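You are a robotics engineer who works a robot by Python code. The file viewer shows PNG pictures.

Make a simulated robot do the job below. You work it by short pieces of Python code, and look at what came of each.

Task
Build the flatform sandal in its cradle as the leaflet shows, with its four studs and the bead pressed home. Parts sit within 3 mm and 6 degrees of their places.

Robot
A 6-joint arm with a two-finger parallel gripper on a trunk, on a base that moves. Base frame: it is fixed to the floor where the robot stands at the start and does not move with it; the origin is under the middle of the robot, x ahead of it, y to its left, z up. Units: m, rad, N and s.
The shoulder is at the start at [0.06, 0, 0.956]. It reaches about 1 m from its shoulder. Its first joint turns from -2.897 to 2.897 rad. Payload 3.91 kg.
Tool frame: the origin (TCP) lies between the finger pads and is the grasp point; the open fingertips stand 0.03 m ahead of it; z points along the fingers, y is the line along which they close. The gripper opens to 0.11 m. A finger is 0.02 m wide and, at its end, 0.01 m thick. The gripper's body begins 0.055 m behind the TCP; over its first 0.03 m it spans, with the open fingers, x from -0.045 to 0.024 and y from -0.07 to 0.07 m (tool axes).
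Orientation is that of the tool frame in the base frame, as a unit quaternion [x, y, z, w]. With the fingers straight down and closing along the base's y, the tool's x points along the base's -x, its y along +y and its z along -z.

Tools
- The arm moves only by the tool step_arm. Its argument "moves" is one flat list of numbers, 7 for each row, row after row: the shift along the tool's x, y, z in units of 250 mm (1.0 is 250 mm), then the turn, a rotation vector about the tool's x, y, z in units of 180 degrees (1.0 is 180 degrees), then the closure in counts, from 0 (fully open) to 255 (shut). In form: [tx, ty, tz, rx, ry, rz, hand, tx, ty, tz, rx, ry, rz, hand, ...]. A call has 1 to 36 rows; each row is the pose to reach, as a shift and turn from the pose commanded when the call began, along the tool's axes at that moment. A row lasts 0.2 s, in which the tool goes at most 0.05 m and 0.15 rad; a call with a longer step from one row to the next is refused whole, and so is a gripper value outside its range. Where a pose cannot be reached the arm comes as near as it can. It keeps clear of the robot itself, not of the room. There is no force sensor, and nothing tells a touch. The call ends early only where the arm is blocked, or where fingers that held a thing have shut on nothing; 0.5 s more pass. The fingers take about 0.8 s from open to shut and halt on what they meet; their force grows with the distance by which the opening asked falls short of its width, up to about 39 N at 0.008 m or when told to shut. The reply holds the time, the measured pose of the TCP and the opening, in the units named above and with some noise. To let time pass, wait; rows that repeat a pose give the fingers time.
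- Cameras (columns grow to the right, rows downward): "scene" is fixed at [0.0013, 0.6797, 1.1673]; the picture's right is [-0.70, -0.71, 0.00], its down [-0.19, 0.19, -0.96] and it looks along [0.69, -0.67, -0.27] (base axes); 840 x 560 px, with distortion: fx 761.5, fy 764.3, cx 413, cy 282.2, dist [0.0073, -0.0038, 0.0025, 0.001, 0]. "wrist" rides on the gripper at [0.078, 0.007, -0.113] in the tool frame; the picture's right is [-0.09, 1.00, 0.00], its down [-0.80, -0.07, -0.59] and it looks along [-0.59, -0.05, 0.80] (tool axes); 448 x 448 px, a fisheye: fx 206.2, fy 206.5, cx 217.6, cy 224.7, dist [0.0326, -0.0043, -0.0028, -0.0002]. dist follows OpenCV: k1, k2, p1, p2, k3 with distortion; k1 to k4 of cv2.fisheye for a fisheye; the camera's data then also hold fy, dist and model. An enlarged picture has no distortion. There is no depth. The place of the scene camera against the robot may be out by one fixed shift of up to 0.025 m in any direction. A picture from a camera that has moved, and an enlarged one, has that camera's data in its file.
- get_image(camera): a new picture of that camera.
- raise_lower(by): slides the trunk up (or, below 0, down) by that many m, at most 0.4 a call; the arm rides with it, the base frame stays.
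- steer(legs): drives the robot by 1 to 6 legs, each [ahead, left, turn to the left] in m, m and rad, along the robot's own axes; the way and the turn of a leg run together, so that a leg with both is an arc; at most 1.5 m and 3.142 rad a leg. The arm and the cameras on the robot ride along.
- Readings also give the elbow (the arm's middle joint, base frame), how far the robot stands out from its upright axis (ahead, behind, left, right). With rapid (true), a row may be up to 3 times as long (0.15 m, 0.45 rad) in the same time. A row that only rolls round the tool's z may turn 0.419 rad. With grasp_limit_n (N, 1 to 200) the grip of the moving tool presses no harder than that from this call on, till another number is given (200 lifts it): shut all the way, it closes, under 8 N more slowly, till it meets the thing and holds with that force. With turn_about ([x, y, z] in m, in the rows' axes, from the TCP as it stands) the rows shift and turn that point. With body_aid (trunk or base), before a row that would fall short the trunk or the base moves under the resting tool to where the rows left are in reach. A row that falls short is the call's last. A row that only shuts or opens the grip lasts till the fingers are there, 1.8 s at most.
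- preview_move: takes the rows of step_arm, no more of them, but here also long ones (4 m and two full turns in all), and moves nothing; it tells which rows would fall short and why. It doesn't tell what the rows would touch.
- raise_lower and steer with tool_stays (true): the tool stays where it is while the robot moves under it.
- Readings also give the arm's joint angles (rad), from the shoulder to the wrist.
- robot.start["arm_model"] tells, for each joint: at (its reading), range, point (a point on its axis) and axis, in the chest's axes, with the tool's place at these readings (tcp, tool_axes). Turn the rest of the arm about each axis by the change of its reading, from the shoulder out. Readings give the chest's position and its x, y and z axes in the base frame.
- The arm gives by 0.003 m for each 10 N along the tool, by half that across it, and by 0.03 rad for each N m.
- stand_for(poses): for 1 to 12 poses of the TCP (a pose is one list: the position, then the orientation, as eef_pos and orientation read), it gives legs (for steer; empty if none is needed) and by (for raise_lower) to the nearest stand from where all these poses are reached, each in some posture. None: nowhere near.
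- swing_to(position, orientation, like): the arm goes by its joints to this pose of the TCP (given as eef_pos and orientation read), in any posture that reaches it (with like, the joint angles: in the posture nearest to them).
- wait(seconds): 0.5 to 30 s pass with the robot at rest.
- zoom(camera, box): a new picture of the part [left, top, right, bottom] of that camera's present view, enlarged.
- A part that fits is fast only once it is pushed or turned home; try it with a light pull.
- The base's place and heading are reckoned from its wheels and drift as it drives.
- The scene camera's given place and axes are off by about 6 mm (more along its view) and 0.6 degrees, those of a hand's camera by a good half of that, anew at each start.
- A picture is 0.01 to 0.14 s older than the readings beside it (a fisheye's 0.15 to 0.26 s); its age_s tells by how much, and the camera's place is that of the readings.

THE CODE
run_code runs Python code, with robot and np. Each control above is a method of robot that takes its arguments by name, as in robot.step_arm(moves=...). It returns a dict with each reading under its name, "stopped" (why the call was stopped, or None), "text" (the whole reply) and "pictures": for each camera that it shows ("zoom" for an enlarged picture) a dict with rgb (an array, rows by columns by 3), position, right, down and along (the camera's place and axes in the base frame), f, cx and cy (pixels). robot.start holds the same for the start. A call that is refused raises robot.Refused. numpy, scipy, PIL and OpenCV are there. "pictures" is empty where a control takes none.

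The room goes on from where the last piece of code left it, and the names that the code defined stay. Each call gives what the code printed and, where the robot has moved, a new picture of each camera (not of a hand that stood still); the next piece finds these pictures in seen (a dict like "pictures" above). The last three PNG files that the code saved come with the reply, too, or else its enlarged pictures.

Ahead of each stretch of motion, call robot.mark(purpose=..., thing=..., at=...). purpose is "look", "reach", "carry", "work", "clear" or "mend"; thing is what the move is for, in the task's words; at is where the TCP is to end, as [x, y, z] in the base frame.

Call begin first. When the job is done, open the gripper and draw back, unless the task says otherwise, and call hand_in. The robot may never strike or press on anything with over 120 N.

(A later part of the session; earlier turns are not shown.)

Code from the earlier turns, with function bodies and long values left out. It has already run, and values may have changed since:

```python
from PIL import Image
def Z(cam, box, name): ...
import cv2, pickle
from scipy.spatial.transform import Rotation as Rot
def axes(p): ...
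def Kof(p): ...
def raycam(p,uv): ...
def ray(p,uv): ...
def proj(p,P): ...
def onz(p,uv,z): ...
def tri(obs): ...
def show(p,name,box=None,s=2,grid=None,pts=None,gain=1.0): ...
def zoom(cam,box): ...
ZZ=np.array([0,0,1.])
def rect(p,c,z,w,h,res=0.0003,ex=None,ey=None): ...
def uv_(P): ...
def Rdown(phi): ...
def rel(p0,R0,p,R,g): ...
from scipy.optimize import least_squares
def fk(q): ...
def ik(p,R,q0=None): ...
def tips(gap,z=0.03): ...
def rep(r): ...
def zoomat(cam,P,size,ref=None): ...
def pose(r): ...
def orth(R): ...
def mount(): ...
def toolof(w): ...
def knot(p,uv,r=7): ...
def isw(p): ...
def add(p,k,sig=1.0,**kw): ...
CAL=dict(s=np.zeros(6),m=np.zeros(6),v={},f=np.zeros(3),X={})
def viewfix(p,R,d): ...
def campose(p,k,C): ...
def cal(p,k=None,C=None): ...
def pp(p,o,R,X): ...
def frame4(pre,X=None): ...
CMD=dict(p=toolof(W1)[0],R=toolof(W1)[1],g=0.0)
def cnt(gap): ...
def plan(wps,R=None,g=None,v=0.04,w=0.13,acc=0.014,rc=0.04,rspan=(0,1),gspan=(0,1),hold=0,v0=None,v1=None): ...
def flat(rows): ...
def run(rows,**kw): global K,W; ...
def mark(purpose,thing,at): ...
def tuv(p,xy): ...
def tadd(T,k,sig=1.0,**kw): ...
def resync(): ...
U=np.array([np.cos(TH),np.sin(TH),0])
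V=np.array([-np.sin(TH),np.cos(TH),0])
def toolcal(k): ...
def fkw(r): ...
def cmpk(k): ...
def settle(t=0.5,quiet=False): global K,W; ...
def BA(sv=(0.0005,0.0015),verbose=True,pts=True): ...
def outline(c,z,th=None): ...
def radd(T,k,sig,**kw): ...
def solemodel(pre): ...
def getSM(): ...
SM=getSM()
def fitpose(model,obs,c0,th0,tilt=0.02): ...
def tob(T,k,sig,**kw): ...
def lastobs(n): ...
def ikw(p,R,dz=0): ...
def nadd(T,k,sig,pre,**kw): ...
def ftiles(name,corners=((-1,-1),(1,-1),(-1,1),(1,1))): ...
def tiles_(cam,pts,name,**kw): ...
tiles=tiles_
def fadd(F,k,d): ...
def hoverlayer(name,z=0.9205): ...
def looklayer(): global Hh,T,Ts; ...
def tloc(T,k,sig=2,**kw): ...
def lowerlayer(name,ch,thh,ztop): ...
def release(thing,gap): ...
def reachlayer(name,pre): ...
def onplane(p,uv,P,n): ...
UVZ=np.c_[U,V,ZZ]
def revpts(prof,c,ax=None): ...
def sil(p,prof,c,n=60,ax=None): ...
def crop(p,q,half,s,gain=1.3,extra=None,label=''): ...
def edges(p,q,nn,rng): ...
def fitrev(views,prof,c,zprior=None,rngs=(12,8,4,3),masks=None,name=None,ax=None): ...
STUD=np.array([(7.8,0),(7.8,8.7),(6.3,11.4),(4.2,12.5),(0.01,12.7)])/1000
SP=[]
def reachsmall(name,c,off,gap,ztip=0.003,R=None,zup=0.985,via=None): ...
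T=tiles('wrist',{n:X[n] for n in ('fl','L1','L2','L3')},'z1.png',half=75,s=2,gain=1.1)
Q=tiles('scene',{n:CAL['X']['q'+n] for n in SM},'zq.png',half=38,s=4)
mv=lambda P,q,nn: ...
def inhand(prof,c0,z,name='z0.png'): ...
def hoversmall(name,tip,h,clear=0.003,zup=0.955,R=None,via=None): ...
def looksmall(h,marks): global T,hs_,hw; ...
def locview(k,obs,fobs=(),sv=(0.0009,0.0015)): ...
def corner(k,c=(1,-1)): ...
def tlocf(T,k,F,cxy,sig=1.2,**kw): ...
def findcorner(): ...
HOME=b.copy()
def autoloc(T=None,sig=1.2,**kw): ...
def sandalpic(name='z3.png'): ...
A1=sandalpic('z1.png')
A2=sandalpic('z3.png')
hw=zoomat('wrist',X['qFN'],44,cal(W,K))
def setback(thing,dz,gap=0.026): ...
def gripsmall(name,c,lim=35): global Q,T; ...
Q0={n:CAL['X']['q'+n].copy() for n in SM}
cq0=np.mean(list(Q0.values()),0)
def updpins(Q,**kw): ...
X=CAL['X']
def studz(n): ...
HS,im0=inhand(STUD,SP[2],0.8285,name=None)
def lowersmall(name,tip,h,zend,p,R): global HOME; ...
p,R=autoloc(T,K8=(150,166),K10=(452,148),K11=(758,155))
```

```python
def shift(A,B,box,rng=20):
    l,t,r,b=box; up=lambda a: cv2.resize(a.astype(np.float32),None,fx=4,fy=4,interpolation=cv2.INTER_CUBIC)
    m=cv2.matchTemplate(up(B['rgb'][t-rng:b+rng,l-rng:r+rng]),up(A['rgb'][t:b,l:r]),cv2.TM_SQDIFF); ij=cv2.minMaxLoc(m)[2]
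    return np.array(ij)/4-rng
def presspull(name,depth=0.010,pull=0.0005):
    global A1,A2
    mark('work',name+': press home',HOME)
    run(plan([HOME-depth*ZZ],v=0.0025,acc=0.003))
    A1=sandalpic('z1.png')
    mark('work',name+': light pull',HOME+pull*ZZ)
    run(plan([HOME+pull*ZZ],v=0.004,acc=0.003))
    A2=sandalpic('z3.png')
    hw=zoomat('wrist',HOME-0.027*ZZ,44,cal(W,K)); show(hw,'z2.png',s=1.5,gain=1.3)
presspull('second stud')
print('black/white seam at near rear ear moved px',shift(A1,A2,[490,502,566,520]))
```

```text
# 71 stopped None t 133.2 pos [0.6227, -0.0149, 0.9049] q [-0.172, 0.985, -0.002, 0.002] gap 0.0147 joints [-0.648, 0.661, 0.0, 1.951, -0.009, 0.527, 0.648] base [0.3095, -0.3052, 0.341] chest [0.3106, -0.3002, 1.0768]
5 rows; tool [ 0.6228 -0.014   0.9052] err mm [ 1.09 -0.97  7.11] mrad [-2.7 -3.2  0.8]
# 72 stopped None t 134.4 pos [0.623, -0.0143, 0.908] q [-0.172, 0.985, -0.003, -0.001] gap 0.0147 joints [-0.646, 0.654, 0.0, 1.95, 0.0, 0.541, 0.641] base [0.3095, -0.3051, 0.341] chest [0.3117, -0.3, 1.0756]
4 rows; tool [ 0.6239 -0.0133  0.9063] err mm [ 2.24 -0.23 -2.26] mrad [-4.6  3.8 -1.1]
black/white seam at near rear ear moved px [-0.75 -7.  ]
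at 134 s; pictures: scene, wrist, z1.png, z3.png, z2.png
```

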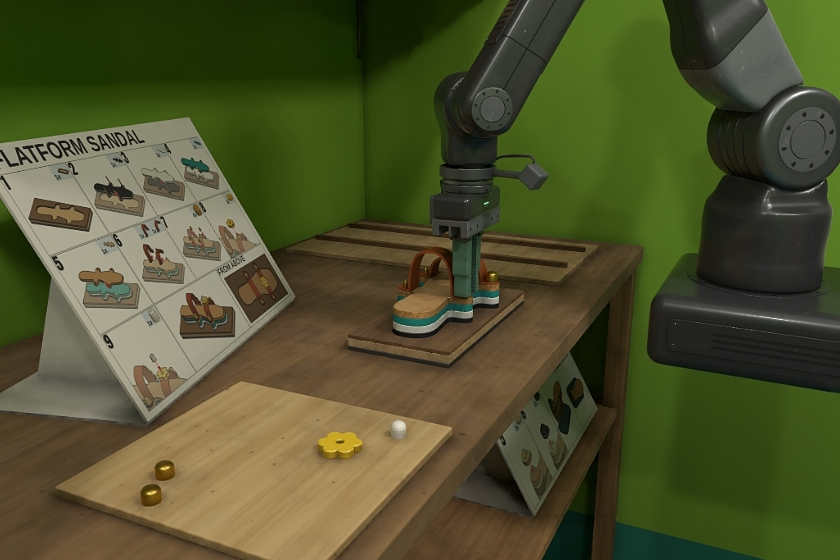

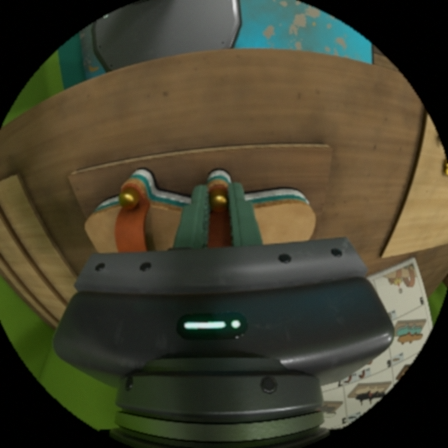

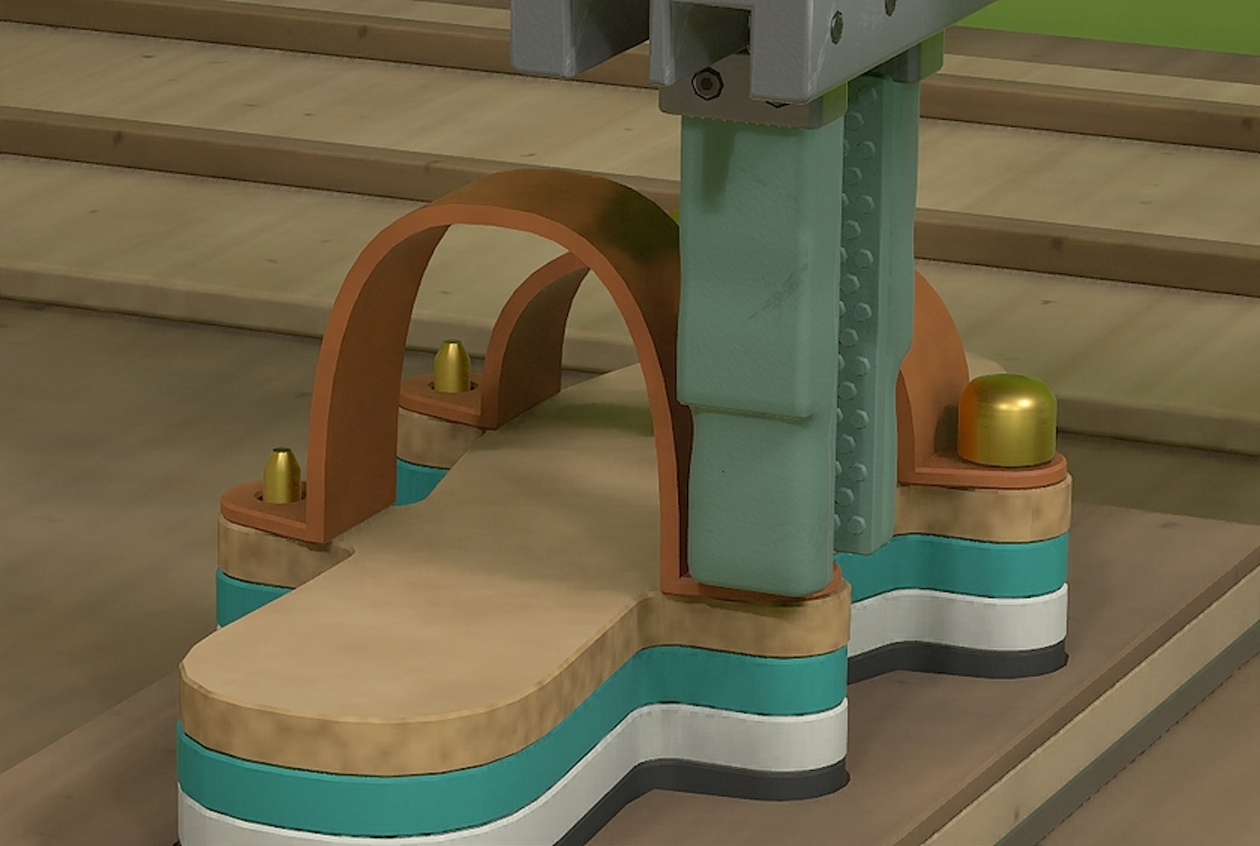

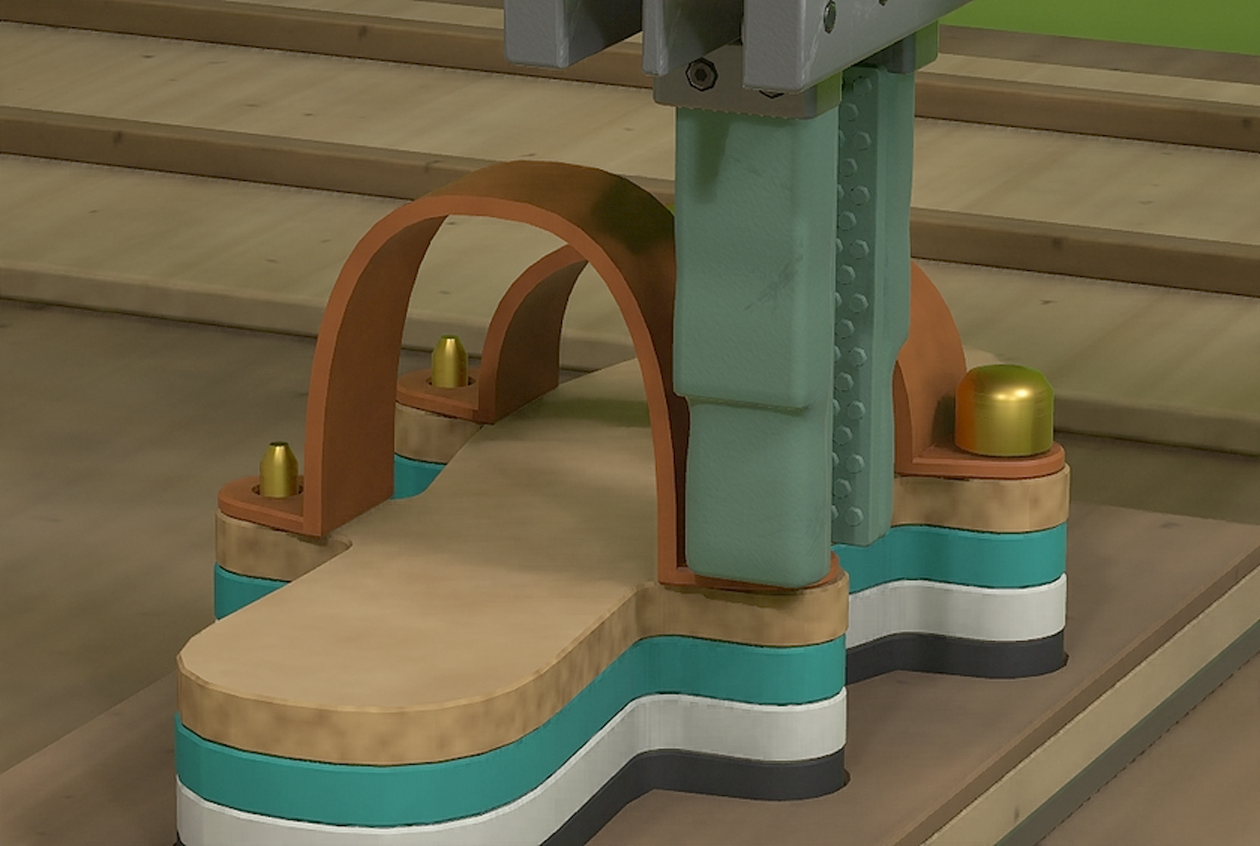

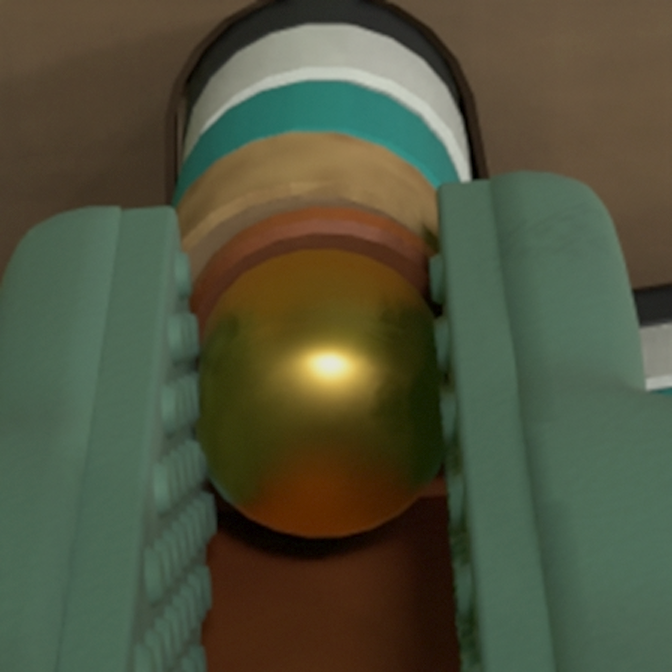

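```python
setback('second stud',0.003)
reachsmall('third stud',SP[1],0.002*U+0.0008*V,0.026,ztip=0.0048,zup=0.975)
gripsmall('third stud',SP[1])
```

```text
# 73 stopped None t 135.7 pos [0.6211, -0.0122, 0.9064] q [-0.172, 0.985, -0.002, 0.0] gap 0.0257 joints [-0.648, 0.66, 0.0, 1.95, -0.003, 0.534, 0.644] base [0.3095, -0.3052, 0.341] chest [0.3113, -0.3001, 1.0757]
4 rows; tool [ 0.6232 -0.0142  0.9047] err mm [ 1.51 -1.12 -0.81] mrad [-5.1  0.3 -0.1]
# 74 stopped None t 140.4 pos [0.5557, 0.4385, 0.8633] q [-0.172, 0.985, -0.002, 0.0] gap 0.0257 joints [-1.063, 1.346, 0.0, 0.518, 0.0, 1.281, 1.056] base [0.3095, -0.3052, 0.341] chest [0.3109, -0.2979, 1.075]
21 rows; tool [0.5557 0.4368 0.8627] err mm [ 1.   -0.34 -0.58] mrad [-5.5  1.8 -0.7]
# 75 stopped None t 141.3 pos [0.555, 0.4362, 0.8624] q [-0.172, 0.985, -0.001, 0.002] gap 0.0151 joints [-1.065, 1.342, 0.0, 0.527, -0.003, 1.272, 1.059] base [0.3095, -0.3052, 0.341] chest [0.3109, -0.2979, 1.075]
1 rows; tool [0.557  0.4368 0.8617] err mm [ 2.24 -0.37 -1.62] mrad [-3.4 -1.1 -1.7]
at 141 s; pictures: scene, wrist, z1.png, z2.png, zq.png
```

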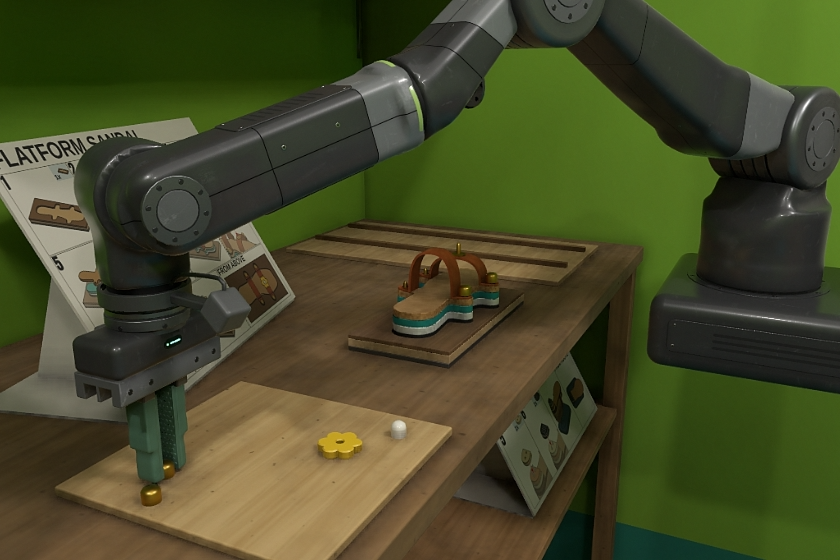

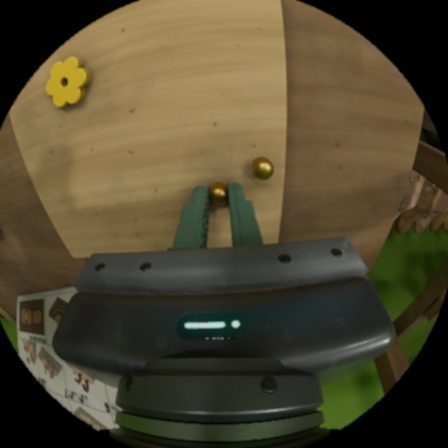

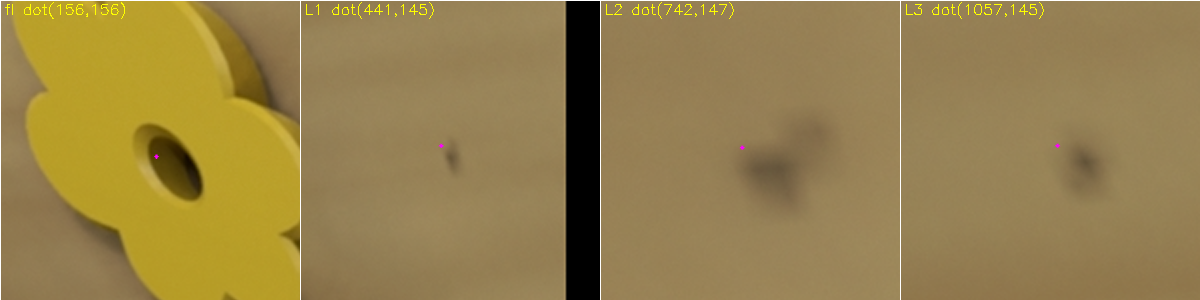

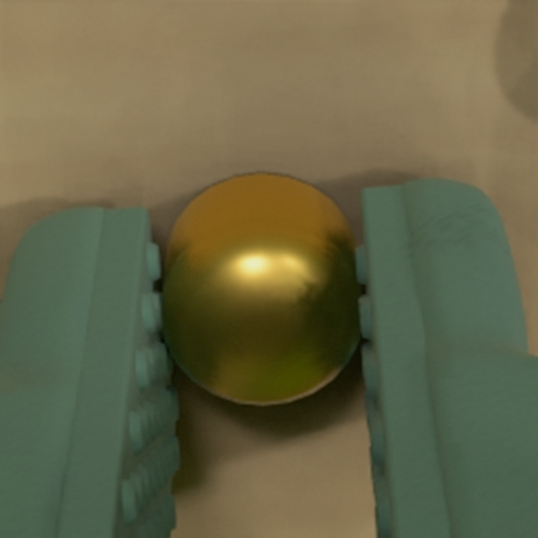

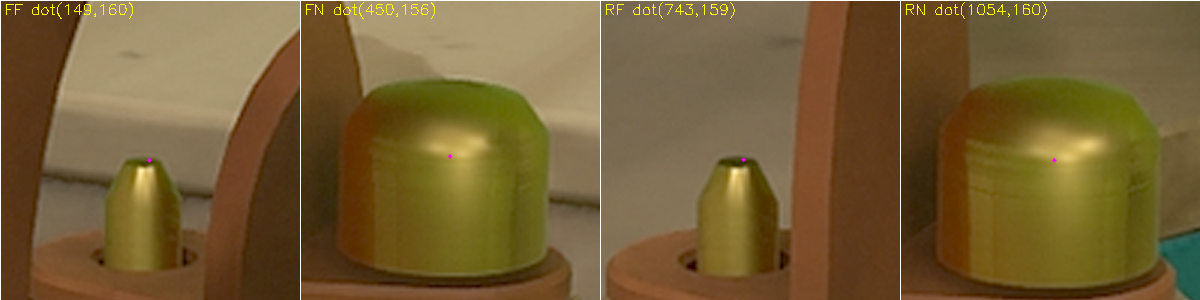

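```python
updpins(Q,FF=(143,162),RF=(738,161)); X=CAL['X']
studz('FN');studz('RN')
tloc(T,K,1.2,fl=(169,165),L1=(451,157),L2=(772,170),L3=(1085,161))
HS,im0=inhand(STUD,SP[1],0.8285,name='z3.png')
assert 0.0012<HS[0]<0.0055 and 0.031<HS[2]<0.0355
CMD['p']=CMD['p']+np.array([0.0009,-0.0009,0])
hoversmall('third stud onto the far front pin',X['qFF'],HS,zup=0.972,via=lambda b:[b+0.13*V])
looksmall(HS,('K8','K10','K7','qRF'))
```

```text
sandal shift U,V [-0.3995  0.3753  0.    ] yaw mrad 2.669352730596257 [ 0.1 -0.4 -0.1  0.2 -0.5  0.2  0.3]
FN stud bottom rel pin tip [ 0.0157  0.0057 -7.1261]
RN stud bottom rel pin tip [ 0.0455  0.0184 -7.0323]
view 75 [-0.58 -1.04  0.4  -0.43  0.39  0.12] res [ 0.   0.1 -0.2 -0.3 -0.3 -0.   0.2  0. ]
in hand [ 2.1405  0.0517 33.5435] 0.9730855925690782 [0.5543 0.4349 0.8285]
# 76 stopped None t 147.0 pos [0.7345, -0.0503, 0.9196] q [-0.172, 0.985, -0.001, 0.001] gap 0.0151 joints [-0.374, 0.705, 0.0, 1.759, -0.005, 0.675, 0.372] base [0.3095, -0.3052, 0.341] chest [0.3116, -0.2994, 1.0758]
24 rows; tool [ 0.7356 -0.0507  0.9189] err mm [ 0.87 -0.02 -0.15] mrad [-3.2 -3.2 -2.4]
77 settled tool [ 0.7356 -0.0508  0.9188] err mm [ 0.85 -0.1  -0.16] mrad [-3.  -3.  -2.2] gap 0.0151
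at 148 s; pictures: scene, wrist, z3.png, z1.png, z2.png
```

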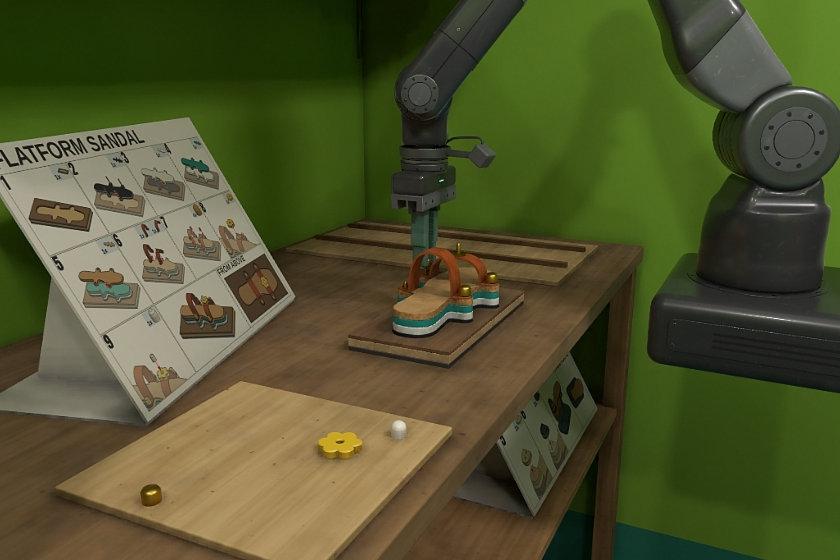

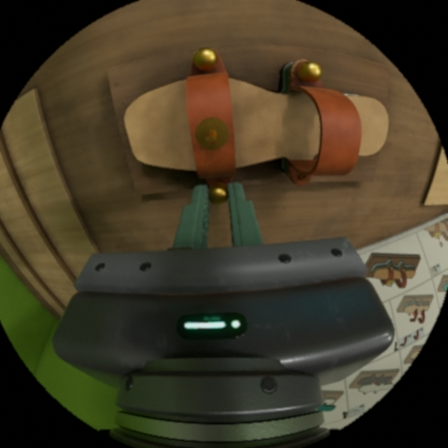

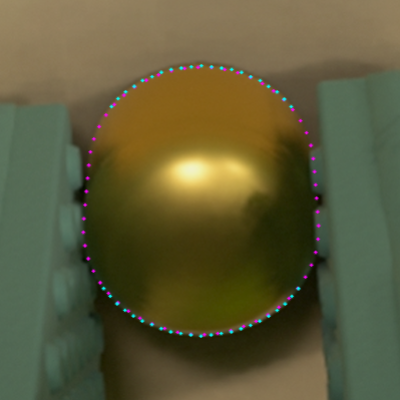

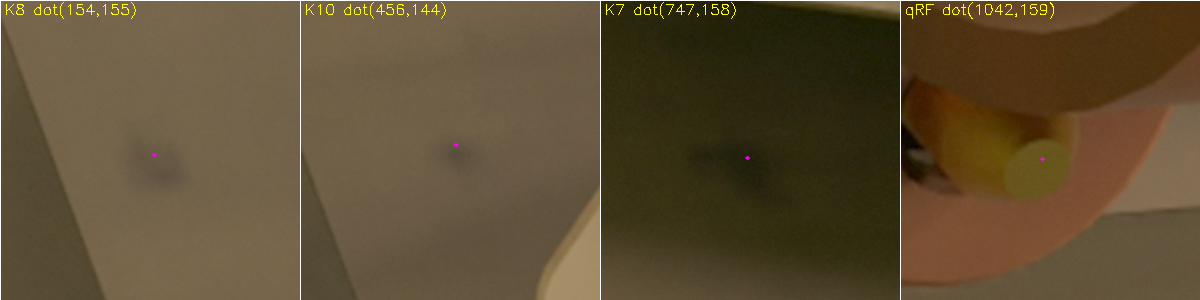

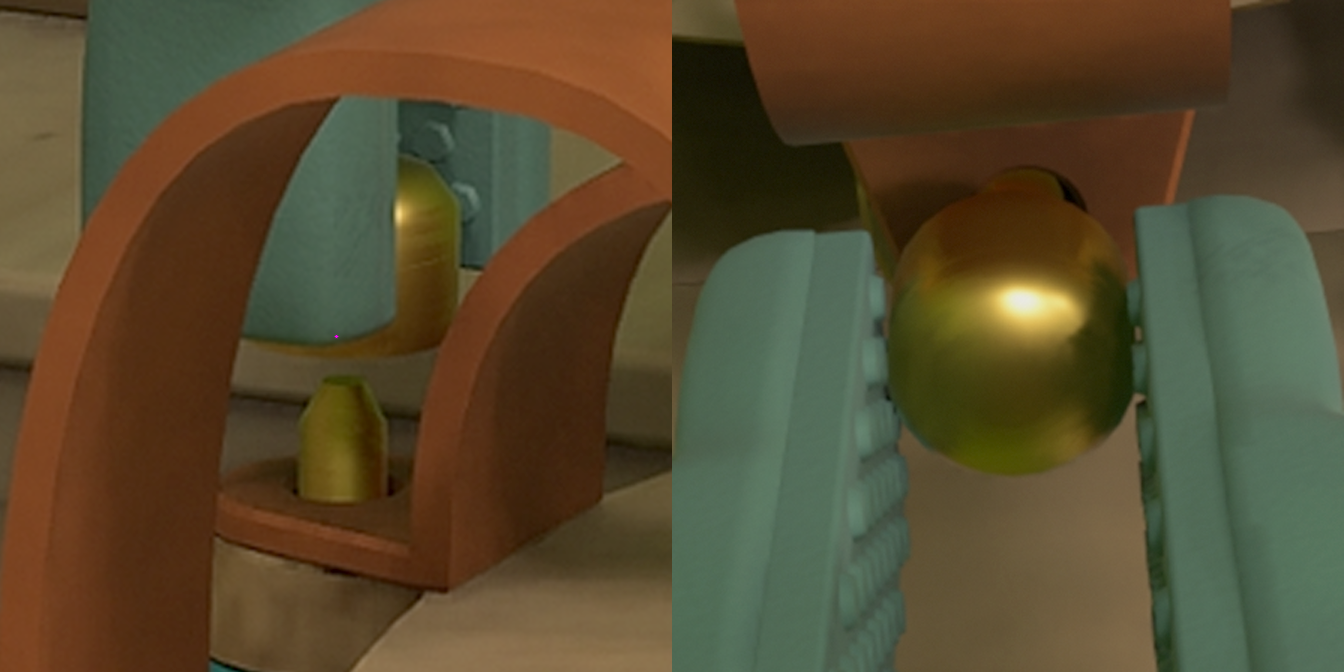

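```python
tloc(T,K,1.2,K8=(157,165),K10=(457,153),K7=(742,166),qRF=(1037,168))
p,R=toolcal(K)
c,e,ims=fitrev([cal(hw,K),cal(hs_)],STUD,p+R@HS,masks=[mv,lambda P,q,nn:((nn[:,0]>0.6)&(P[:,2]>0.002))|((nn[:,1]>0.85)&(nn[:,0]>-0.1))],rngs=(6,4,3),name='z3.png')
print('direct',(c-X['qFF'])@UVZ*1000,'via hand',(p+R@HS-X['qFF'])@UVZ*1000)
assert np.linalg.norm(c-p-R@HS)<0.001
HS=R.T@(c-p)
lowersmall('third stud',X['qFF'],HS,0.8746,p,R)
looksmall(HS,('K8','K10','K7','qRF'))
```

```text
view 77 [-0.34  0.07  0.08 -0.34  1.02  0.27] res [-0.7 -0.5 -0.2  0.4  1.4 -0.3 -0.5  0.2]
direct [-0.0809 -0.2857  3.4701] via hand [ 0.3848 -0.3     2.8334]
offset [-0.0809 -0.2857  3.4701]
# 78 stopped None t 148.9 pos [0.7348, -0.049, 0.9091] q [-0.172, 0.985, -0.001, 0.002] gap 0.0151 joints [-0.377, 0.728, 0.0, 1.763, -0.005, 0.649, 0.374] base [0.3095, -0.3052, 0.341] chest [0.3116, -0.2996, 1.0758]
6 rows; tool [ 0.735  -0.0506  0.9093] err mm [ 0.32 -0.24  1.58] mrad [-1.4 -5.4 -1.4]
79 settled tool [ 0.7351 -0.0507  0.9093] err mm [ 0.33 -0.29  1.58] mrad [-1.8 -5.4 -1.3] gap 0.0151
at 149 s; pictures: scene, wrist, z3.png, z1.png, z2.png
```

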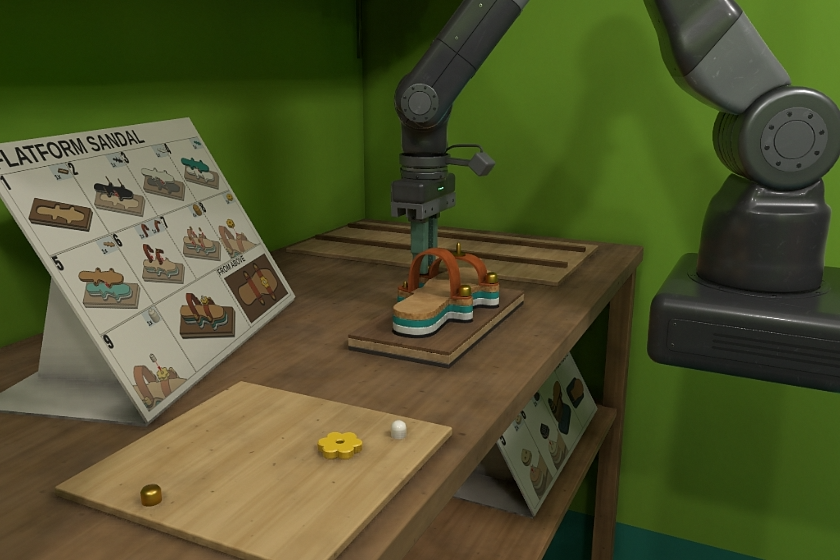

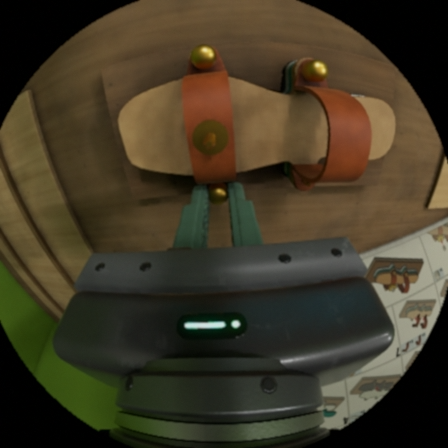

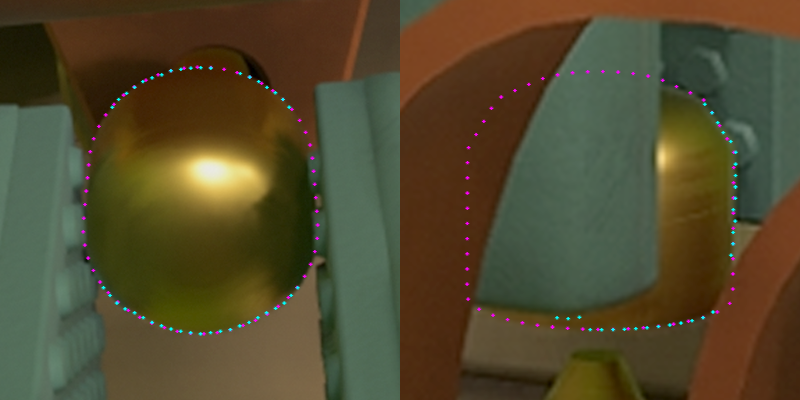

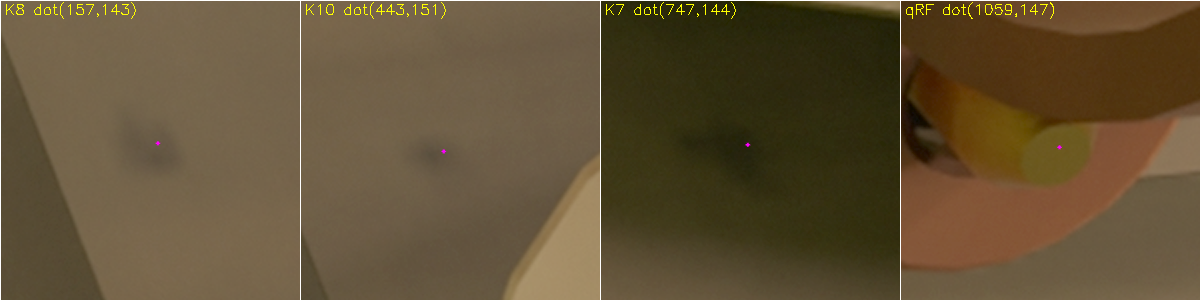

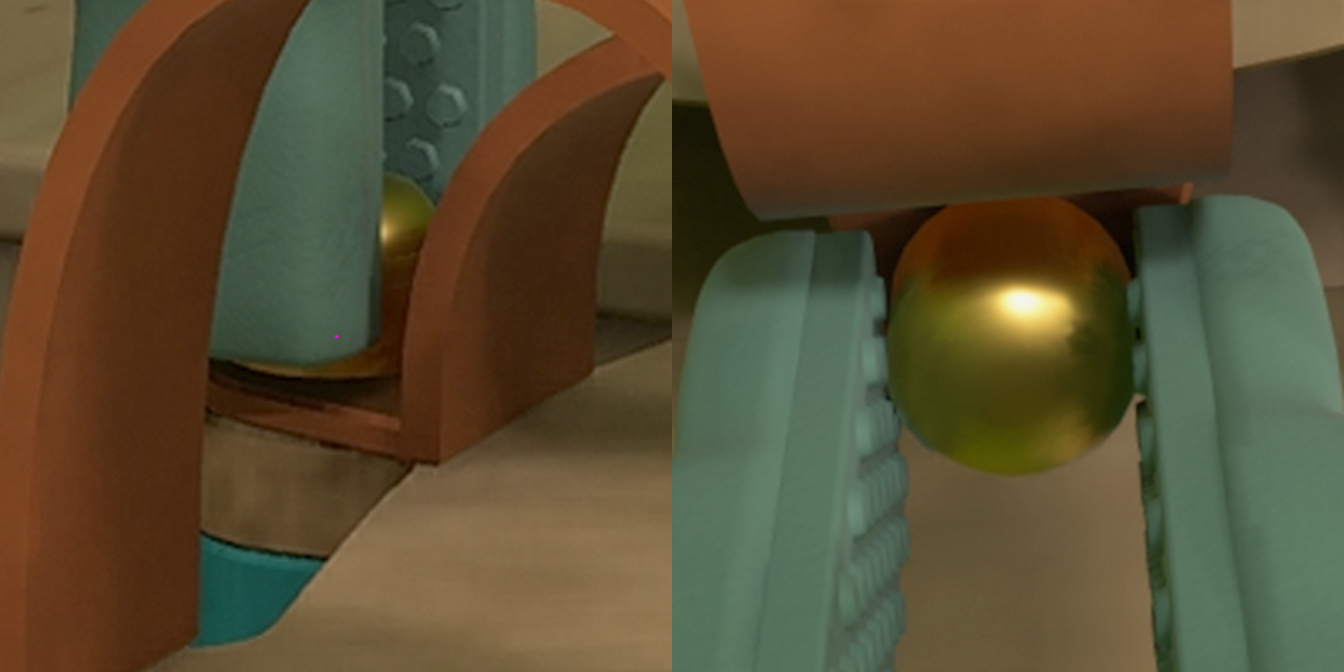

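```python
presspull('third stud',depth=0.009,pull=0.0005)
print('teal/cork seam at far front ear moved px',shift(A1,A2,[270,300,296,318]))
```

```text
# 80 stopped None t 150.7 pos [0.7349, -0.0505, 0.9065] q [-0.172, 0.985, 0.0, 0.003] gap 0.0152 joints [-0.375, 0.735, 0.0, 1.761, -0.005, 0.642, 0.37] base [0.3095, -0.3052, 0.341] chest [0.3093, -0.3012, 1.0755]
5 rows; tool [ 0.7341 -0.0504  0.9054] err mm [-0.67  0.04  6.71] mrad [ 0.3 -5.3  2.4]
# 81 stopped None t 151.8 pos [0.7339, -0.0492, 0.906] q [-0.172, 0.985, -0.001, 0.002] gap 0.015 joints [-0.377, 0.73, 0.0, 1.765, -0.007, 0.644, 0.374] base [0.3095, -0.3052, 0.341] chest [0.3129, -0.3007, 1.075]
4 rows; tool [ 0.7361 -0.0505  0.9079] err mm [ 1.42 -0.1  -0.31] mrad [-2.2 -5.7  0.3]
teal/cork seam at far front ear moved px [ 0.75 -2.  ]
at 152 s; pictures: scene, wrist, z1.png, z3.png, z2.png
```

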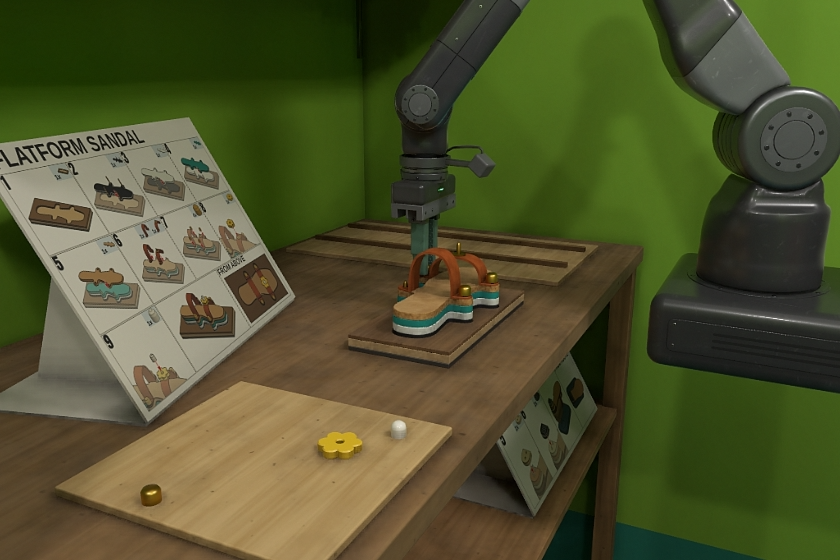

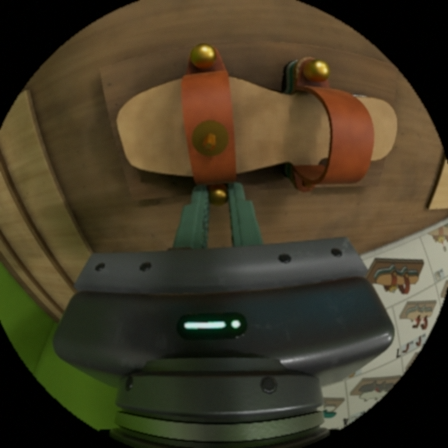

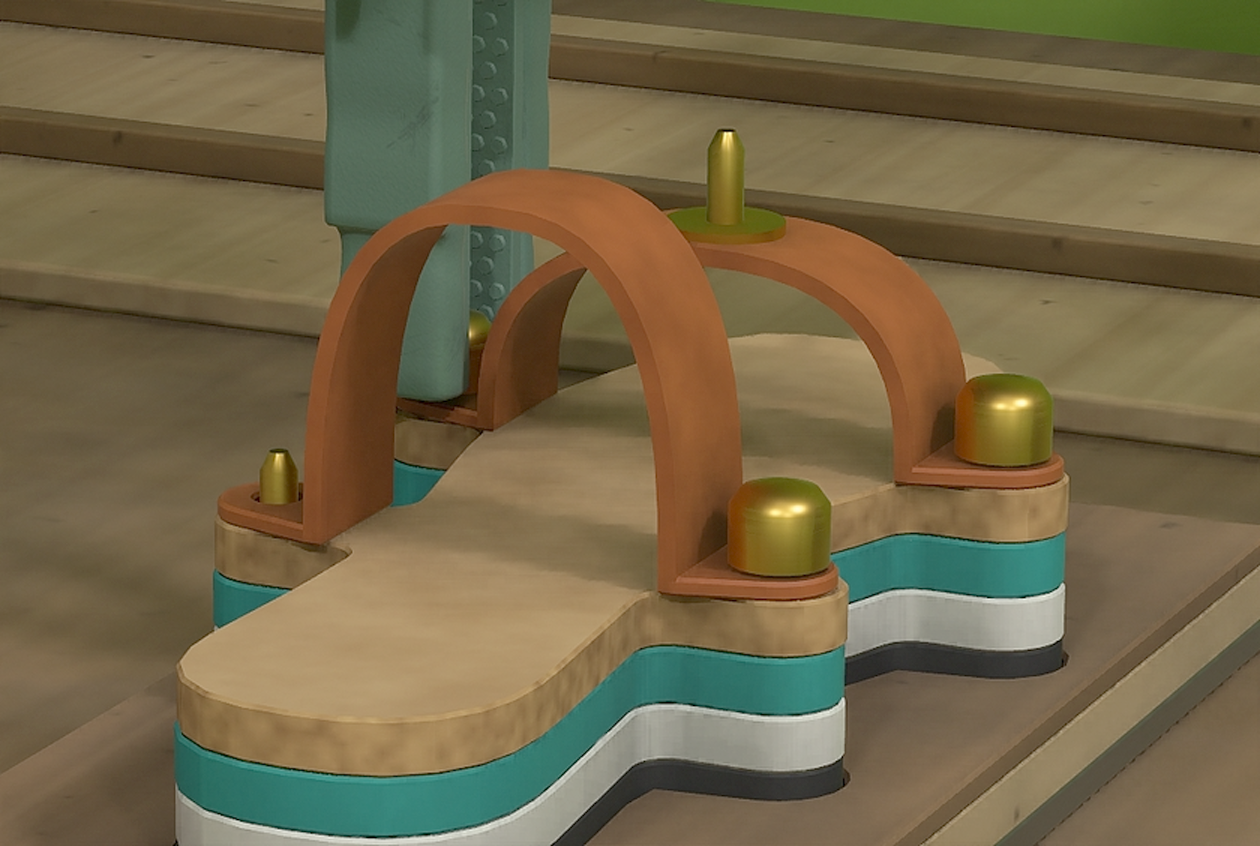

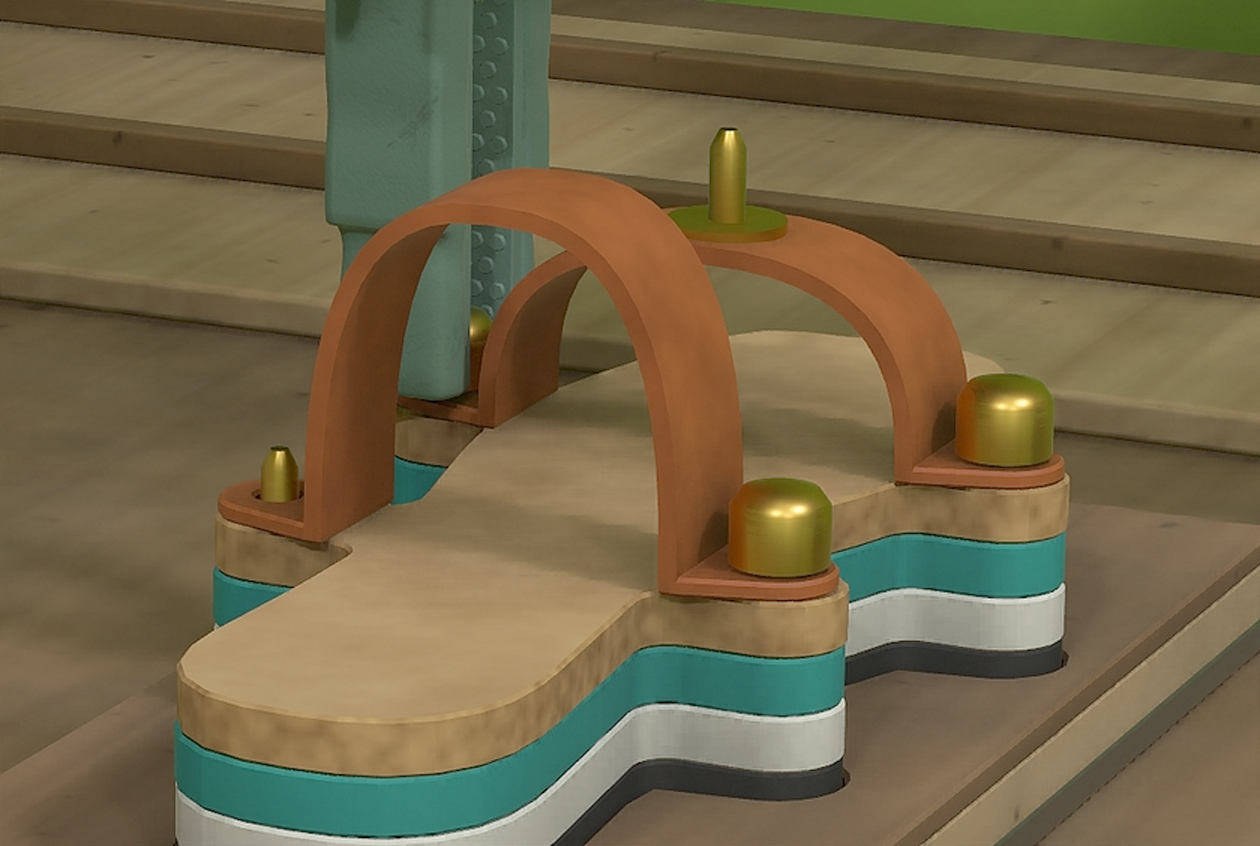

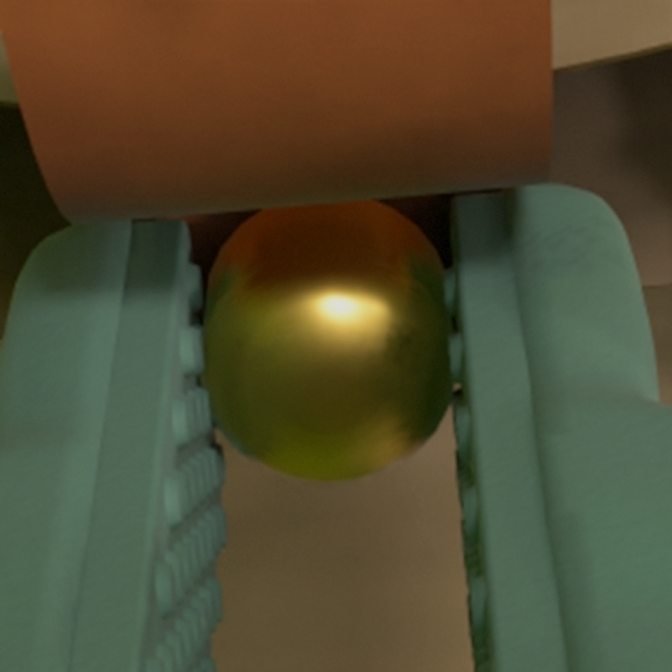

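```python
g=CMD['p']+0.0016*ZZ; mark('work','third stud: light pull',g)
run(plan([g],v=0.002,acc=0.002))
A3=sandalpic('z3.png')
print('seam',shift(A1,A3,[270,300,296,318]),'finger',shift(A1,A3,[215,120,250,160]),'stud',shift(A1,A3,[313,206,326,236]),'RF pin',shift(A1,A3,[170,295,200,330]))
```

```text
# 82 stopped None t 152.5 pos [0.7342, -0.0486, 0.9093] q [-0.172, 0.985, -0.001, 0.002] gap 0.015 joints [-0.377, 0.726, 0.0, 1.763, -0.009, 0.648, 0.375] base [0.3095, -0.3052, 0.341] chest [0.3129, -0.3007, 1.0752]
2 rows; tool [ 0.7354 -0.0498  0.909 ] err mm [ 0.68  0.59 -0.8 ] mrad [-1.  -5.5  1.1]
seam [ 0.25 -6.75] finger [-0.5 -5.5] stud [ 0.   -6.75] RF pin [ 0.  -5.5]
at 152 s; pictures: scene, wrist, z3.png
```

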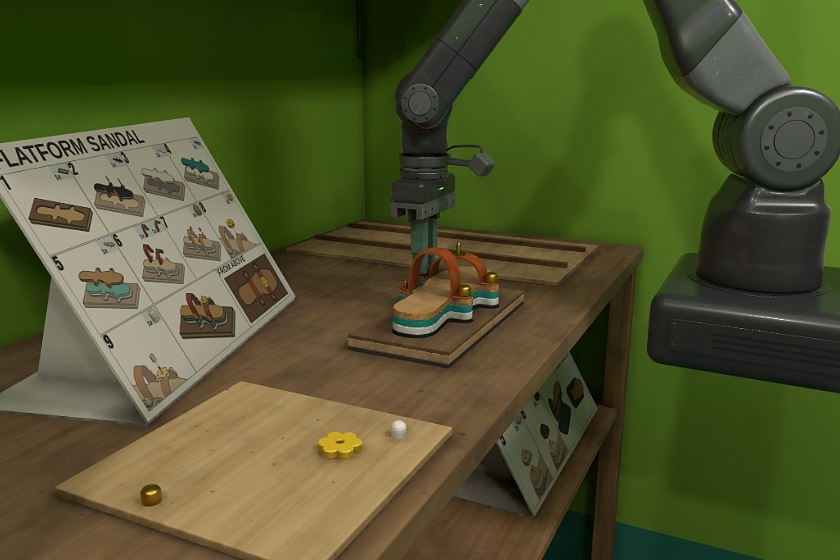

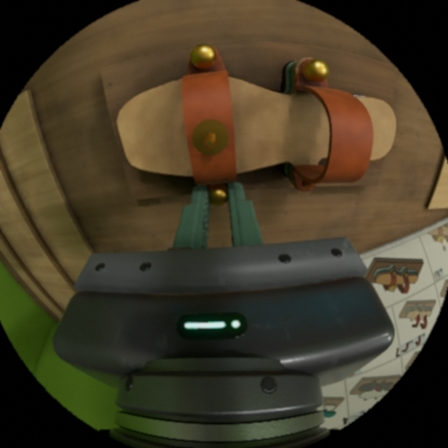

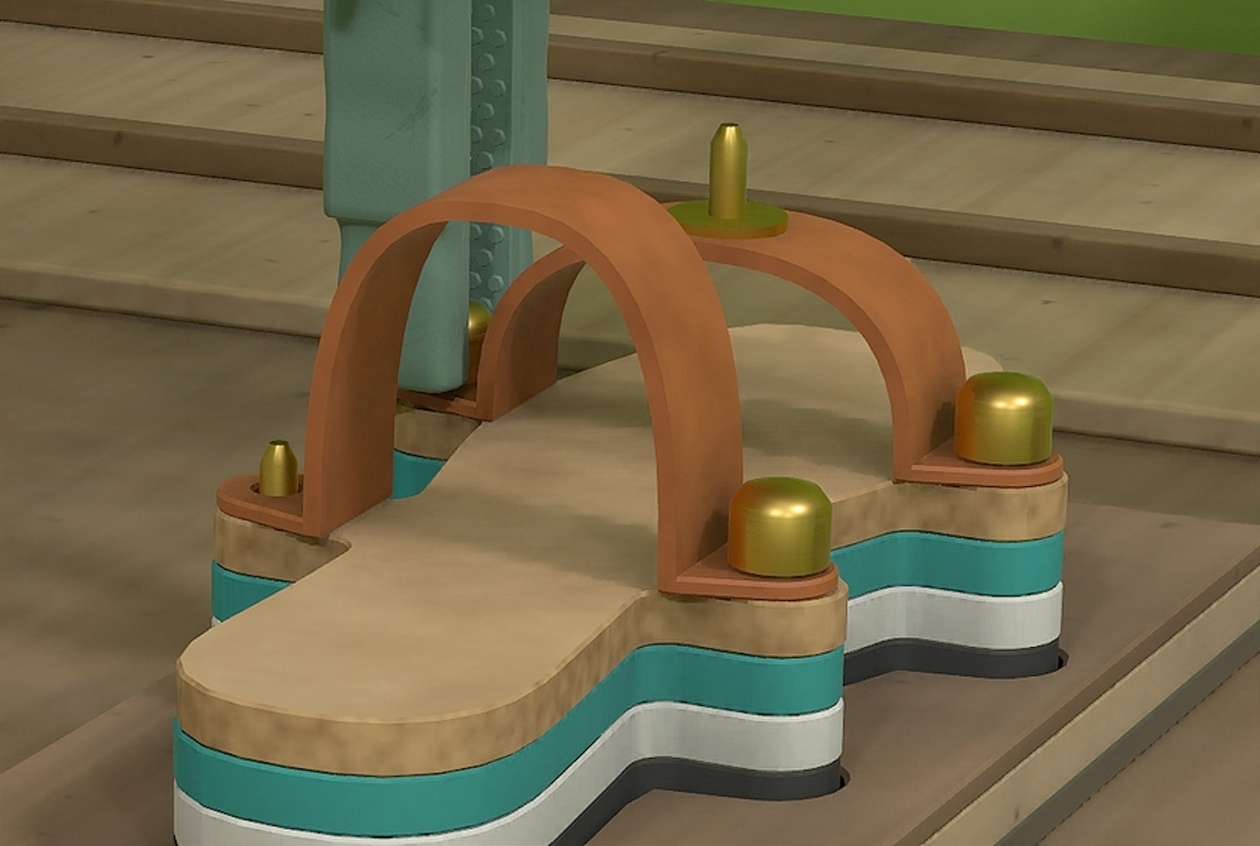

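```python
setback('third stud',0.0028)
reachsmall('fourth stud',SP[0],0.003*U+0.0003*V,0.026,ztip=0.0048,zup=0.985)
gripsmall('fourth stud',SP[0])
```

```text
# 83 stopped None t 153.7 pos [0.734, -0.0494, 0.9073] q [-0.173, 0.985, -0.001, 0.0] gap 0.0261 joints [-0.377, 0.73, 0.0, 1.763, -0.003, 0.646, 0.372] base [0.3095, -0.3052, 0.341] chest [0.3128, -0.3008, 1.0752]
4 rows; tool [ 0.7342 -0.0502  0.9075] err mm [-0.5   0.24  0.51] mrad [-1.7  0.7  0.2]
# 84 stopped None t 159.1 pos [0.527, 0.4632, 0.8625] q [-0.173, 0.985, -0.001, 0.001] gap 0.0261 joints [-1.107, 1.407, 0.0, 0.382, -0.002, 1.353, 1.098] base [0.3095, -0.3052, 0.341] chest [0.3104, -0.2981, 1.0764]
23 rows; tool [0.5276 0.4638 0.8623] err mm [-0.35  1.46 -0.98] mrad [-3.3 -1.8  1.1]
# 85 stopped None t 160.2 pos [0.527, 0.4633, 0.8618] q [-0.173, 0.985, -0.003, -0.001] gap 0.0151 joints [-1.105, 1.407, 0.0, 0.379, -0.002, 1.358, 1.098] base [0.3095, -0.3052, 0.341] chest [0.3104, -0.2982, 1.0764]
1 rows; tool [0.5284 0.4633 0.8622] err mm [ 0.47  0.92 -1.15] mrad [-4.9 -0.   0.3]
at 160 s; pictures: scene, wrist, z1.png, z2.png, zq.png
```

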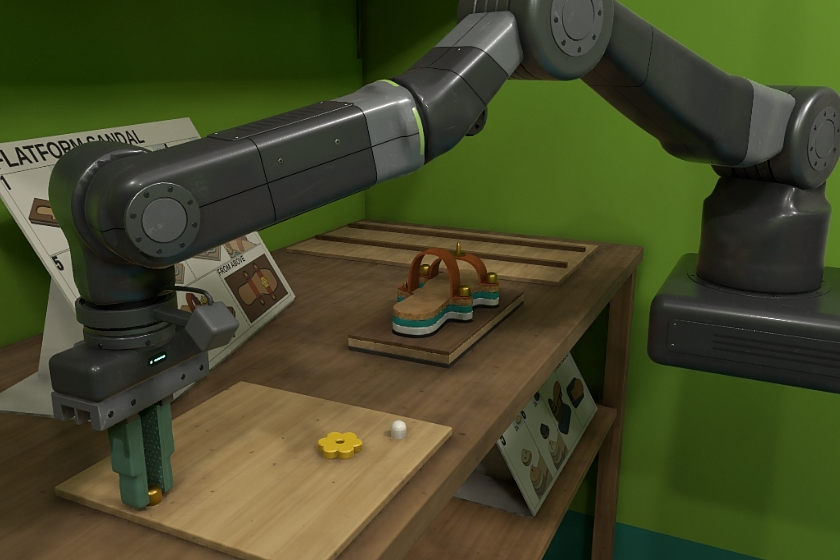

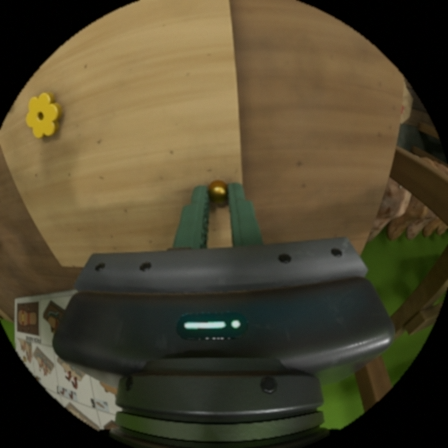

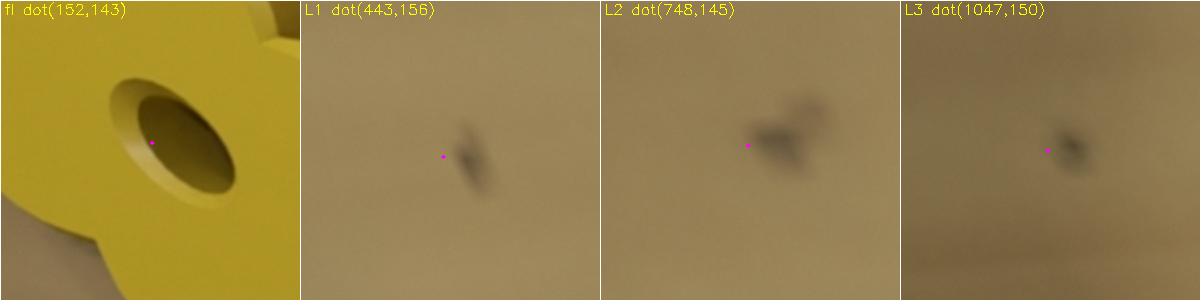

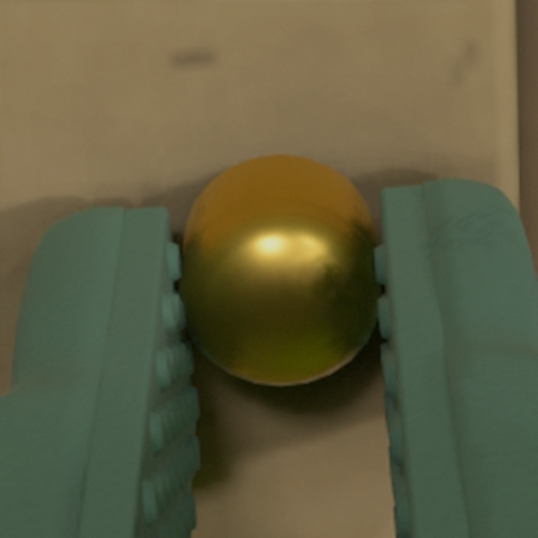

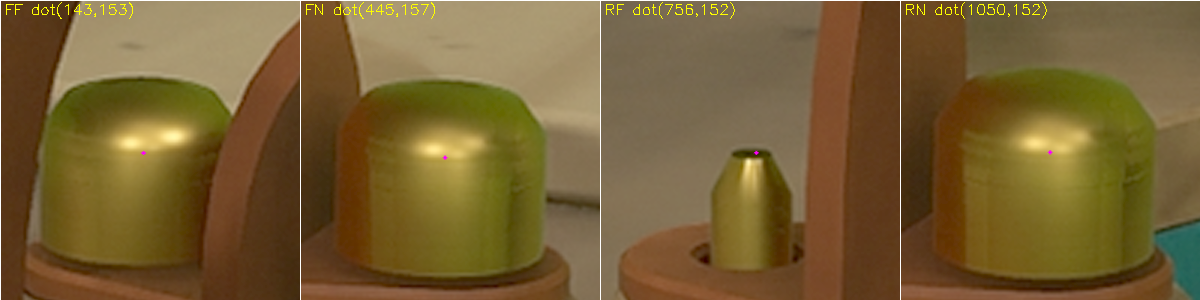

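```python
updpins(Q,RF=(751,153),FN=(441.5,158),RN=(1047,153)); X=CAL['X']
studz('FN');studz('RN');studz('FF')
tloc(T,K,1.2,fl=(174,143),L1=(467,160),L2=(775,142),L3=(1072,147))
HS,im0=inhand(STUD,SP[0],0.8285,name='z3.png')
assert 0.0012<HS[0]<0.0055 and 0.031<HS[2]<0.0355
hoversmall('fourth stud onto the far rear pin',X['qRF'],HS,zup=0.972,clear=0.004)
looksmall(HS,('K8','K10','K7','C1'))
```

```text
sandal shift U,V [-0.2562  0.7318  0.    ] yaw mrad 3.2637054626249964 [ 1.1  0.3 -0.4 -0.1 -0.6 -0.1 -0.5  0.6  0.4]
FN stud bottom rel pin tip [ 0.0056  0.002  -7.1345]
RN stud bottom rel pin tip [ 0.1459  0.0591 -7.0129]
FF stud bottom rel pin tip [-0.0748 -0.0351 -6.9676]
view 85 [ 0.24 -0.87  0.76 -0.69  0.19  0.2 ] res [-0.3  0.1 -0.5  0.2  0.4  0.2  0.  -0.4]
in hand [ 3.4105  0.0476 34.4069] 0.5428264793494353 [0.5254 0.4611 0.8285]
# 86 stopped None t 165.3 pos [0.7069, 0.0168, 0.9222] q [-0.173, 0.985, -0.003, -0.001] gap 0.015 joints [-0.529, 0.724, 0.0, 1.702, -0.005, 0.719, 0.524] base [0.3095, -0.3052, 0.341] chest [0.311, -0.2991, 1.0756]
24 rows; tool [0.7076 0.0158 0.9218] err mm [-0.02 -0.67  0.97] mrad [-5.5 -2.2  0.4]
87 settled tool [0.7076 0.0157 0.922 ] err mm [ 0.04 -0.8   1.13] mrad [-5.7 -1.9  0.4] gap 0.015
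at 166 s; pictures: scene, wrist, z3.png, z1.png, z2.png
```

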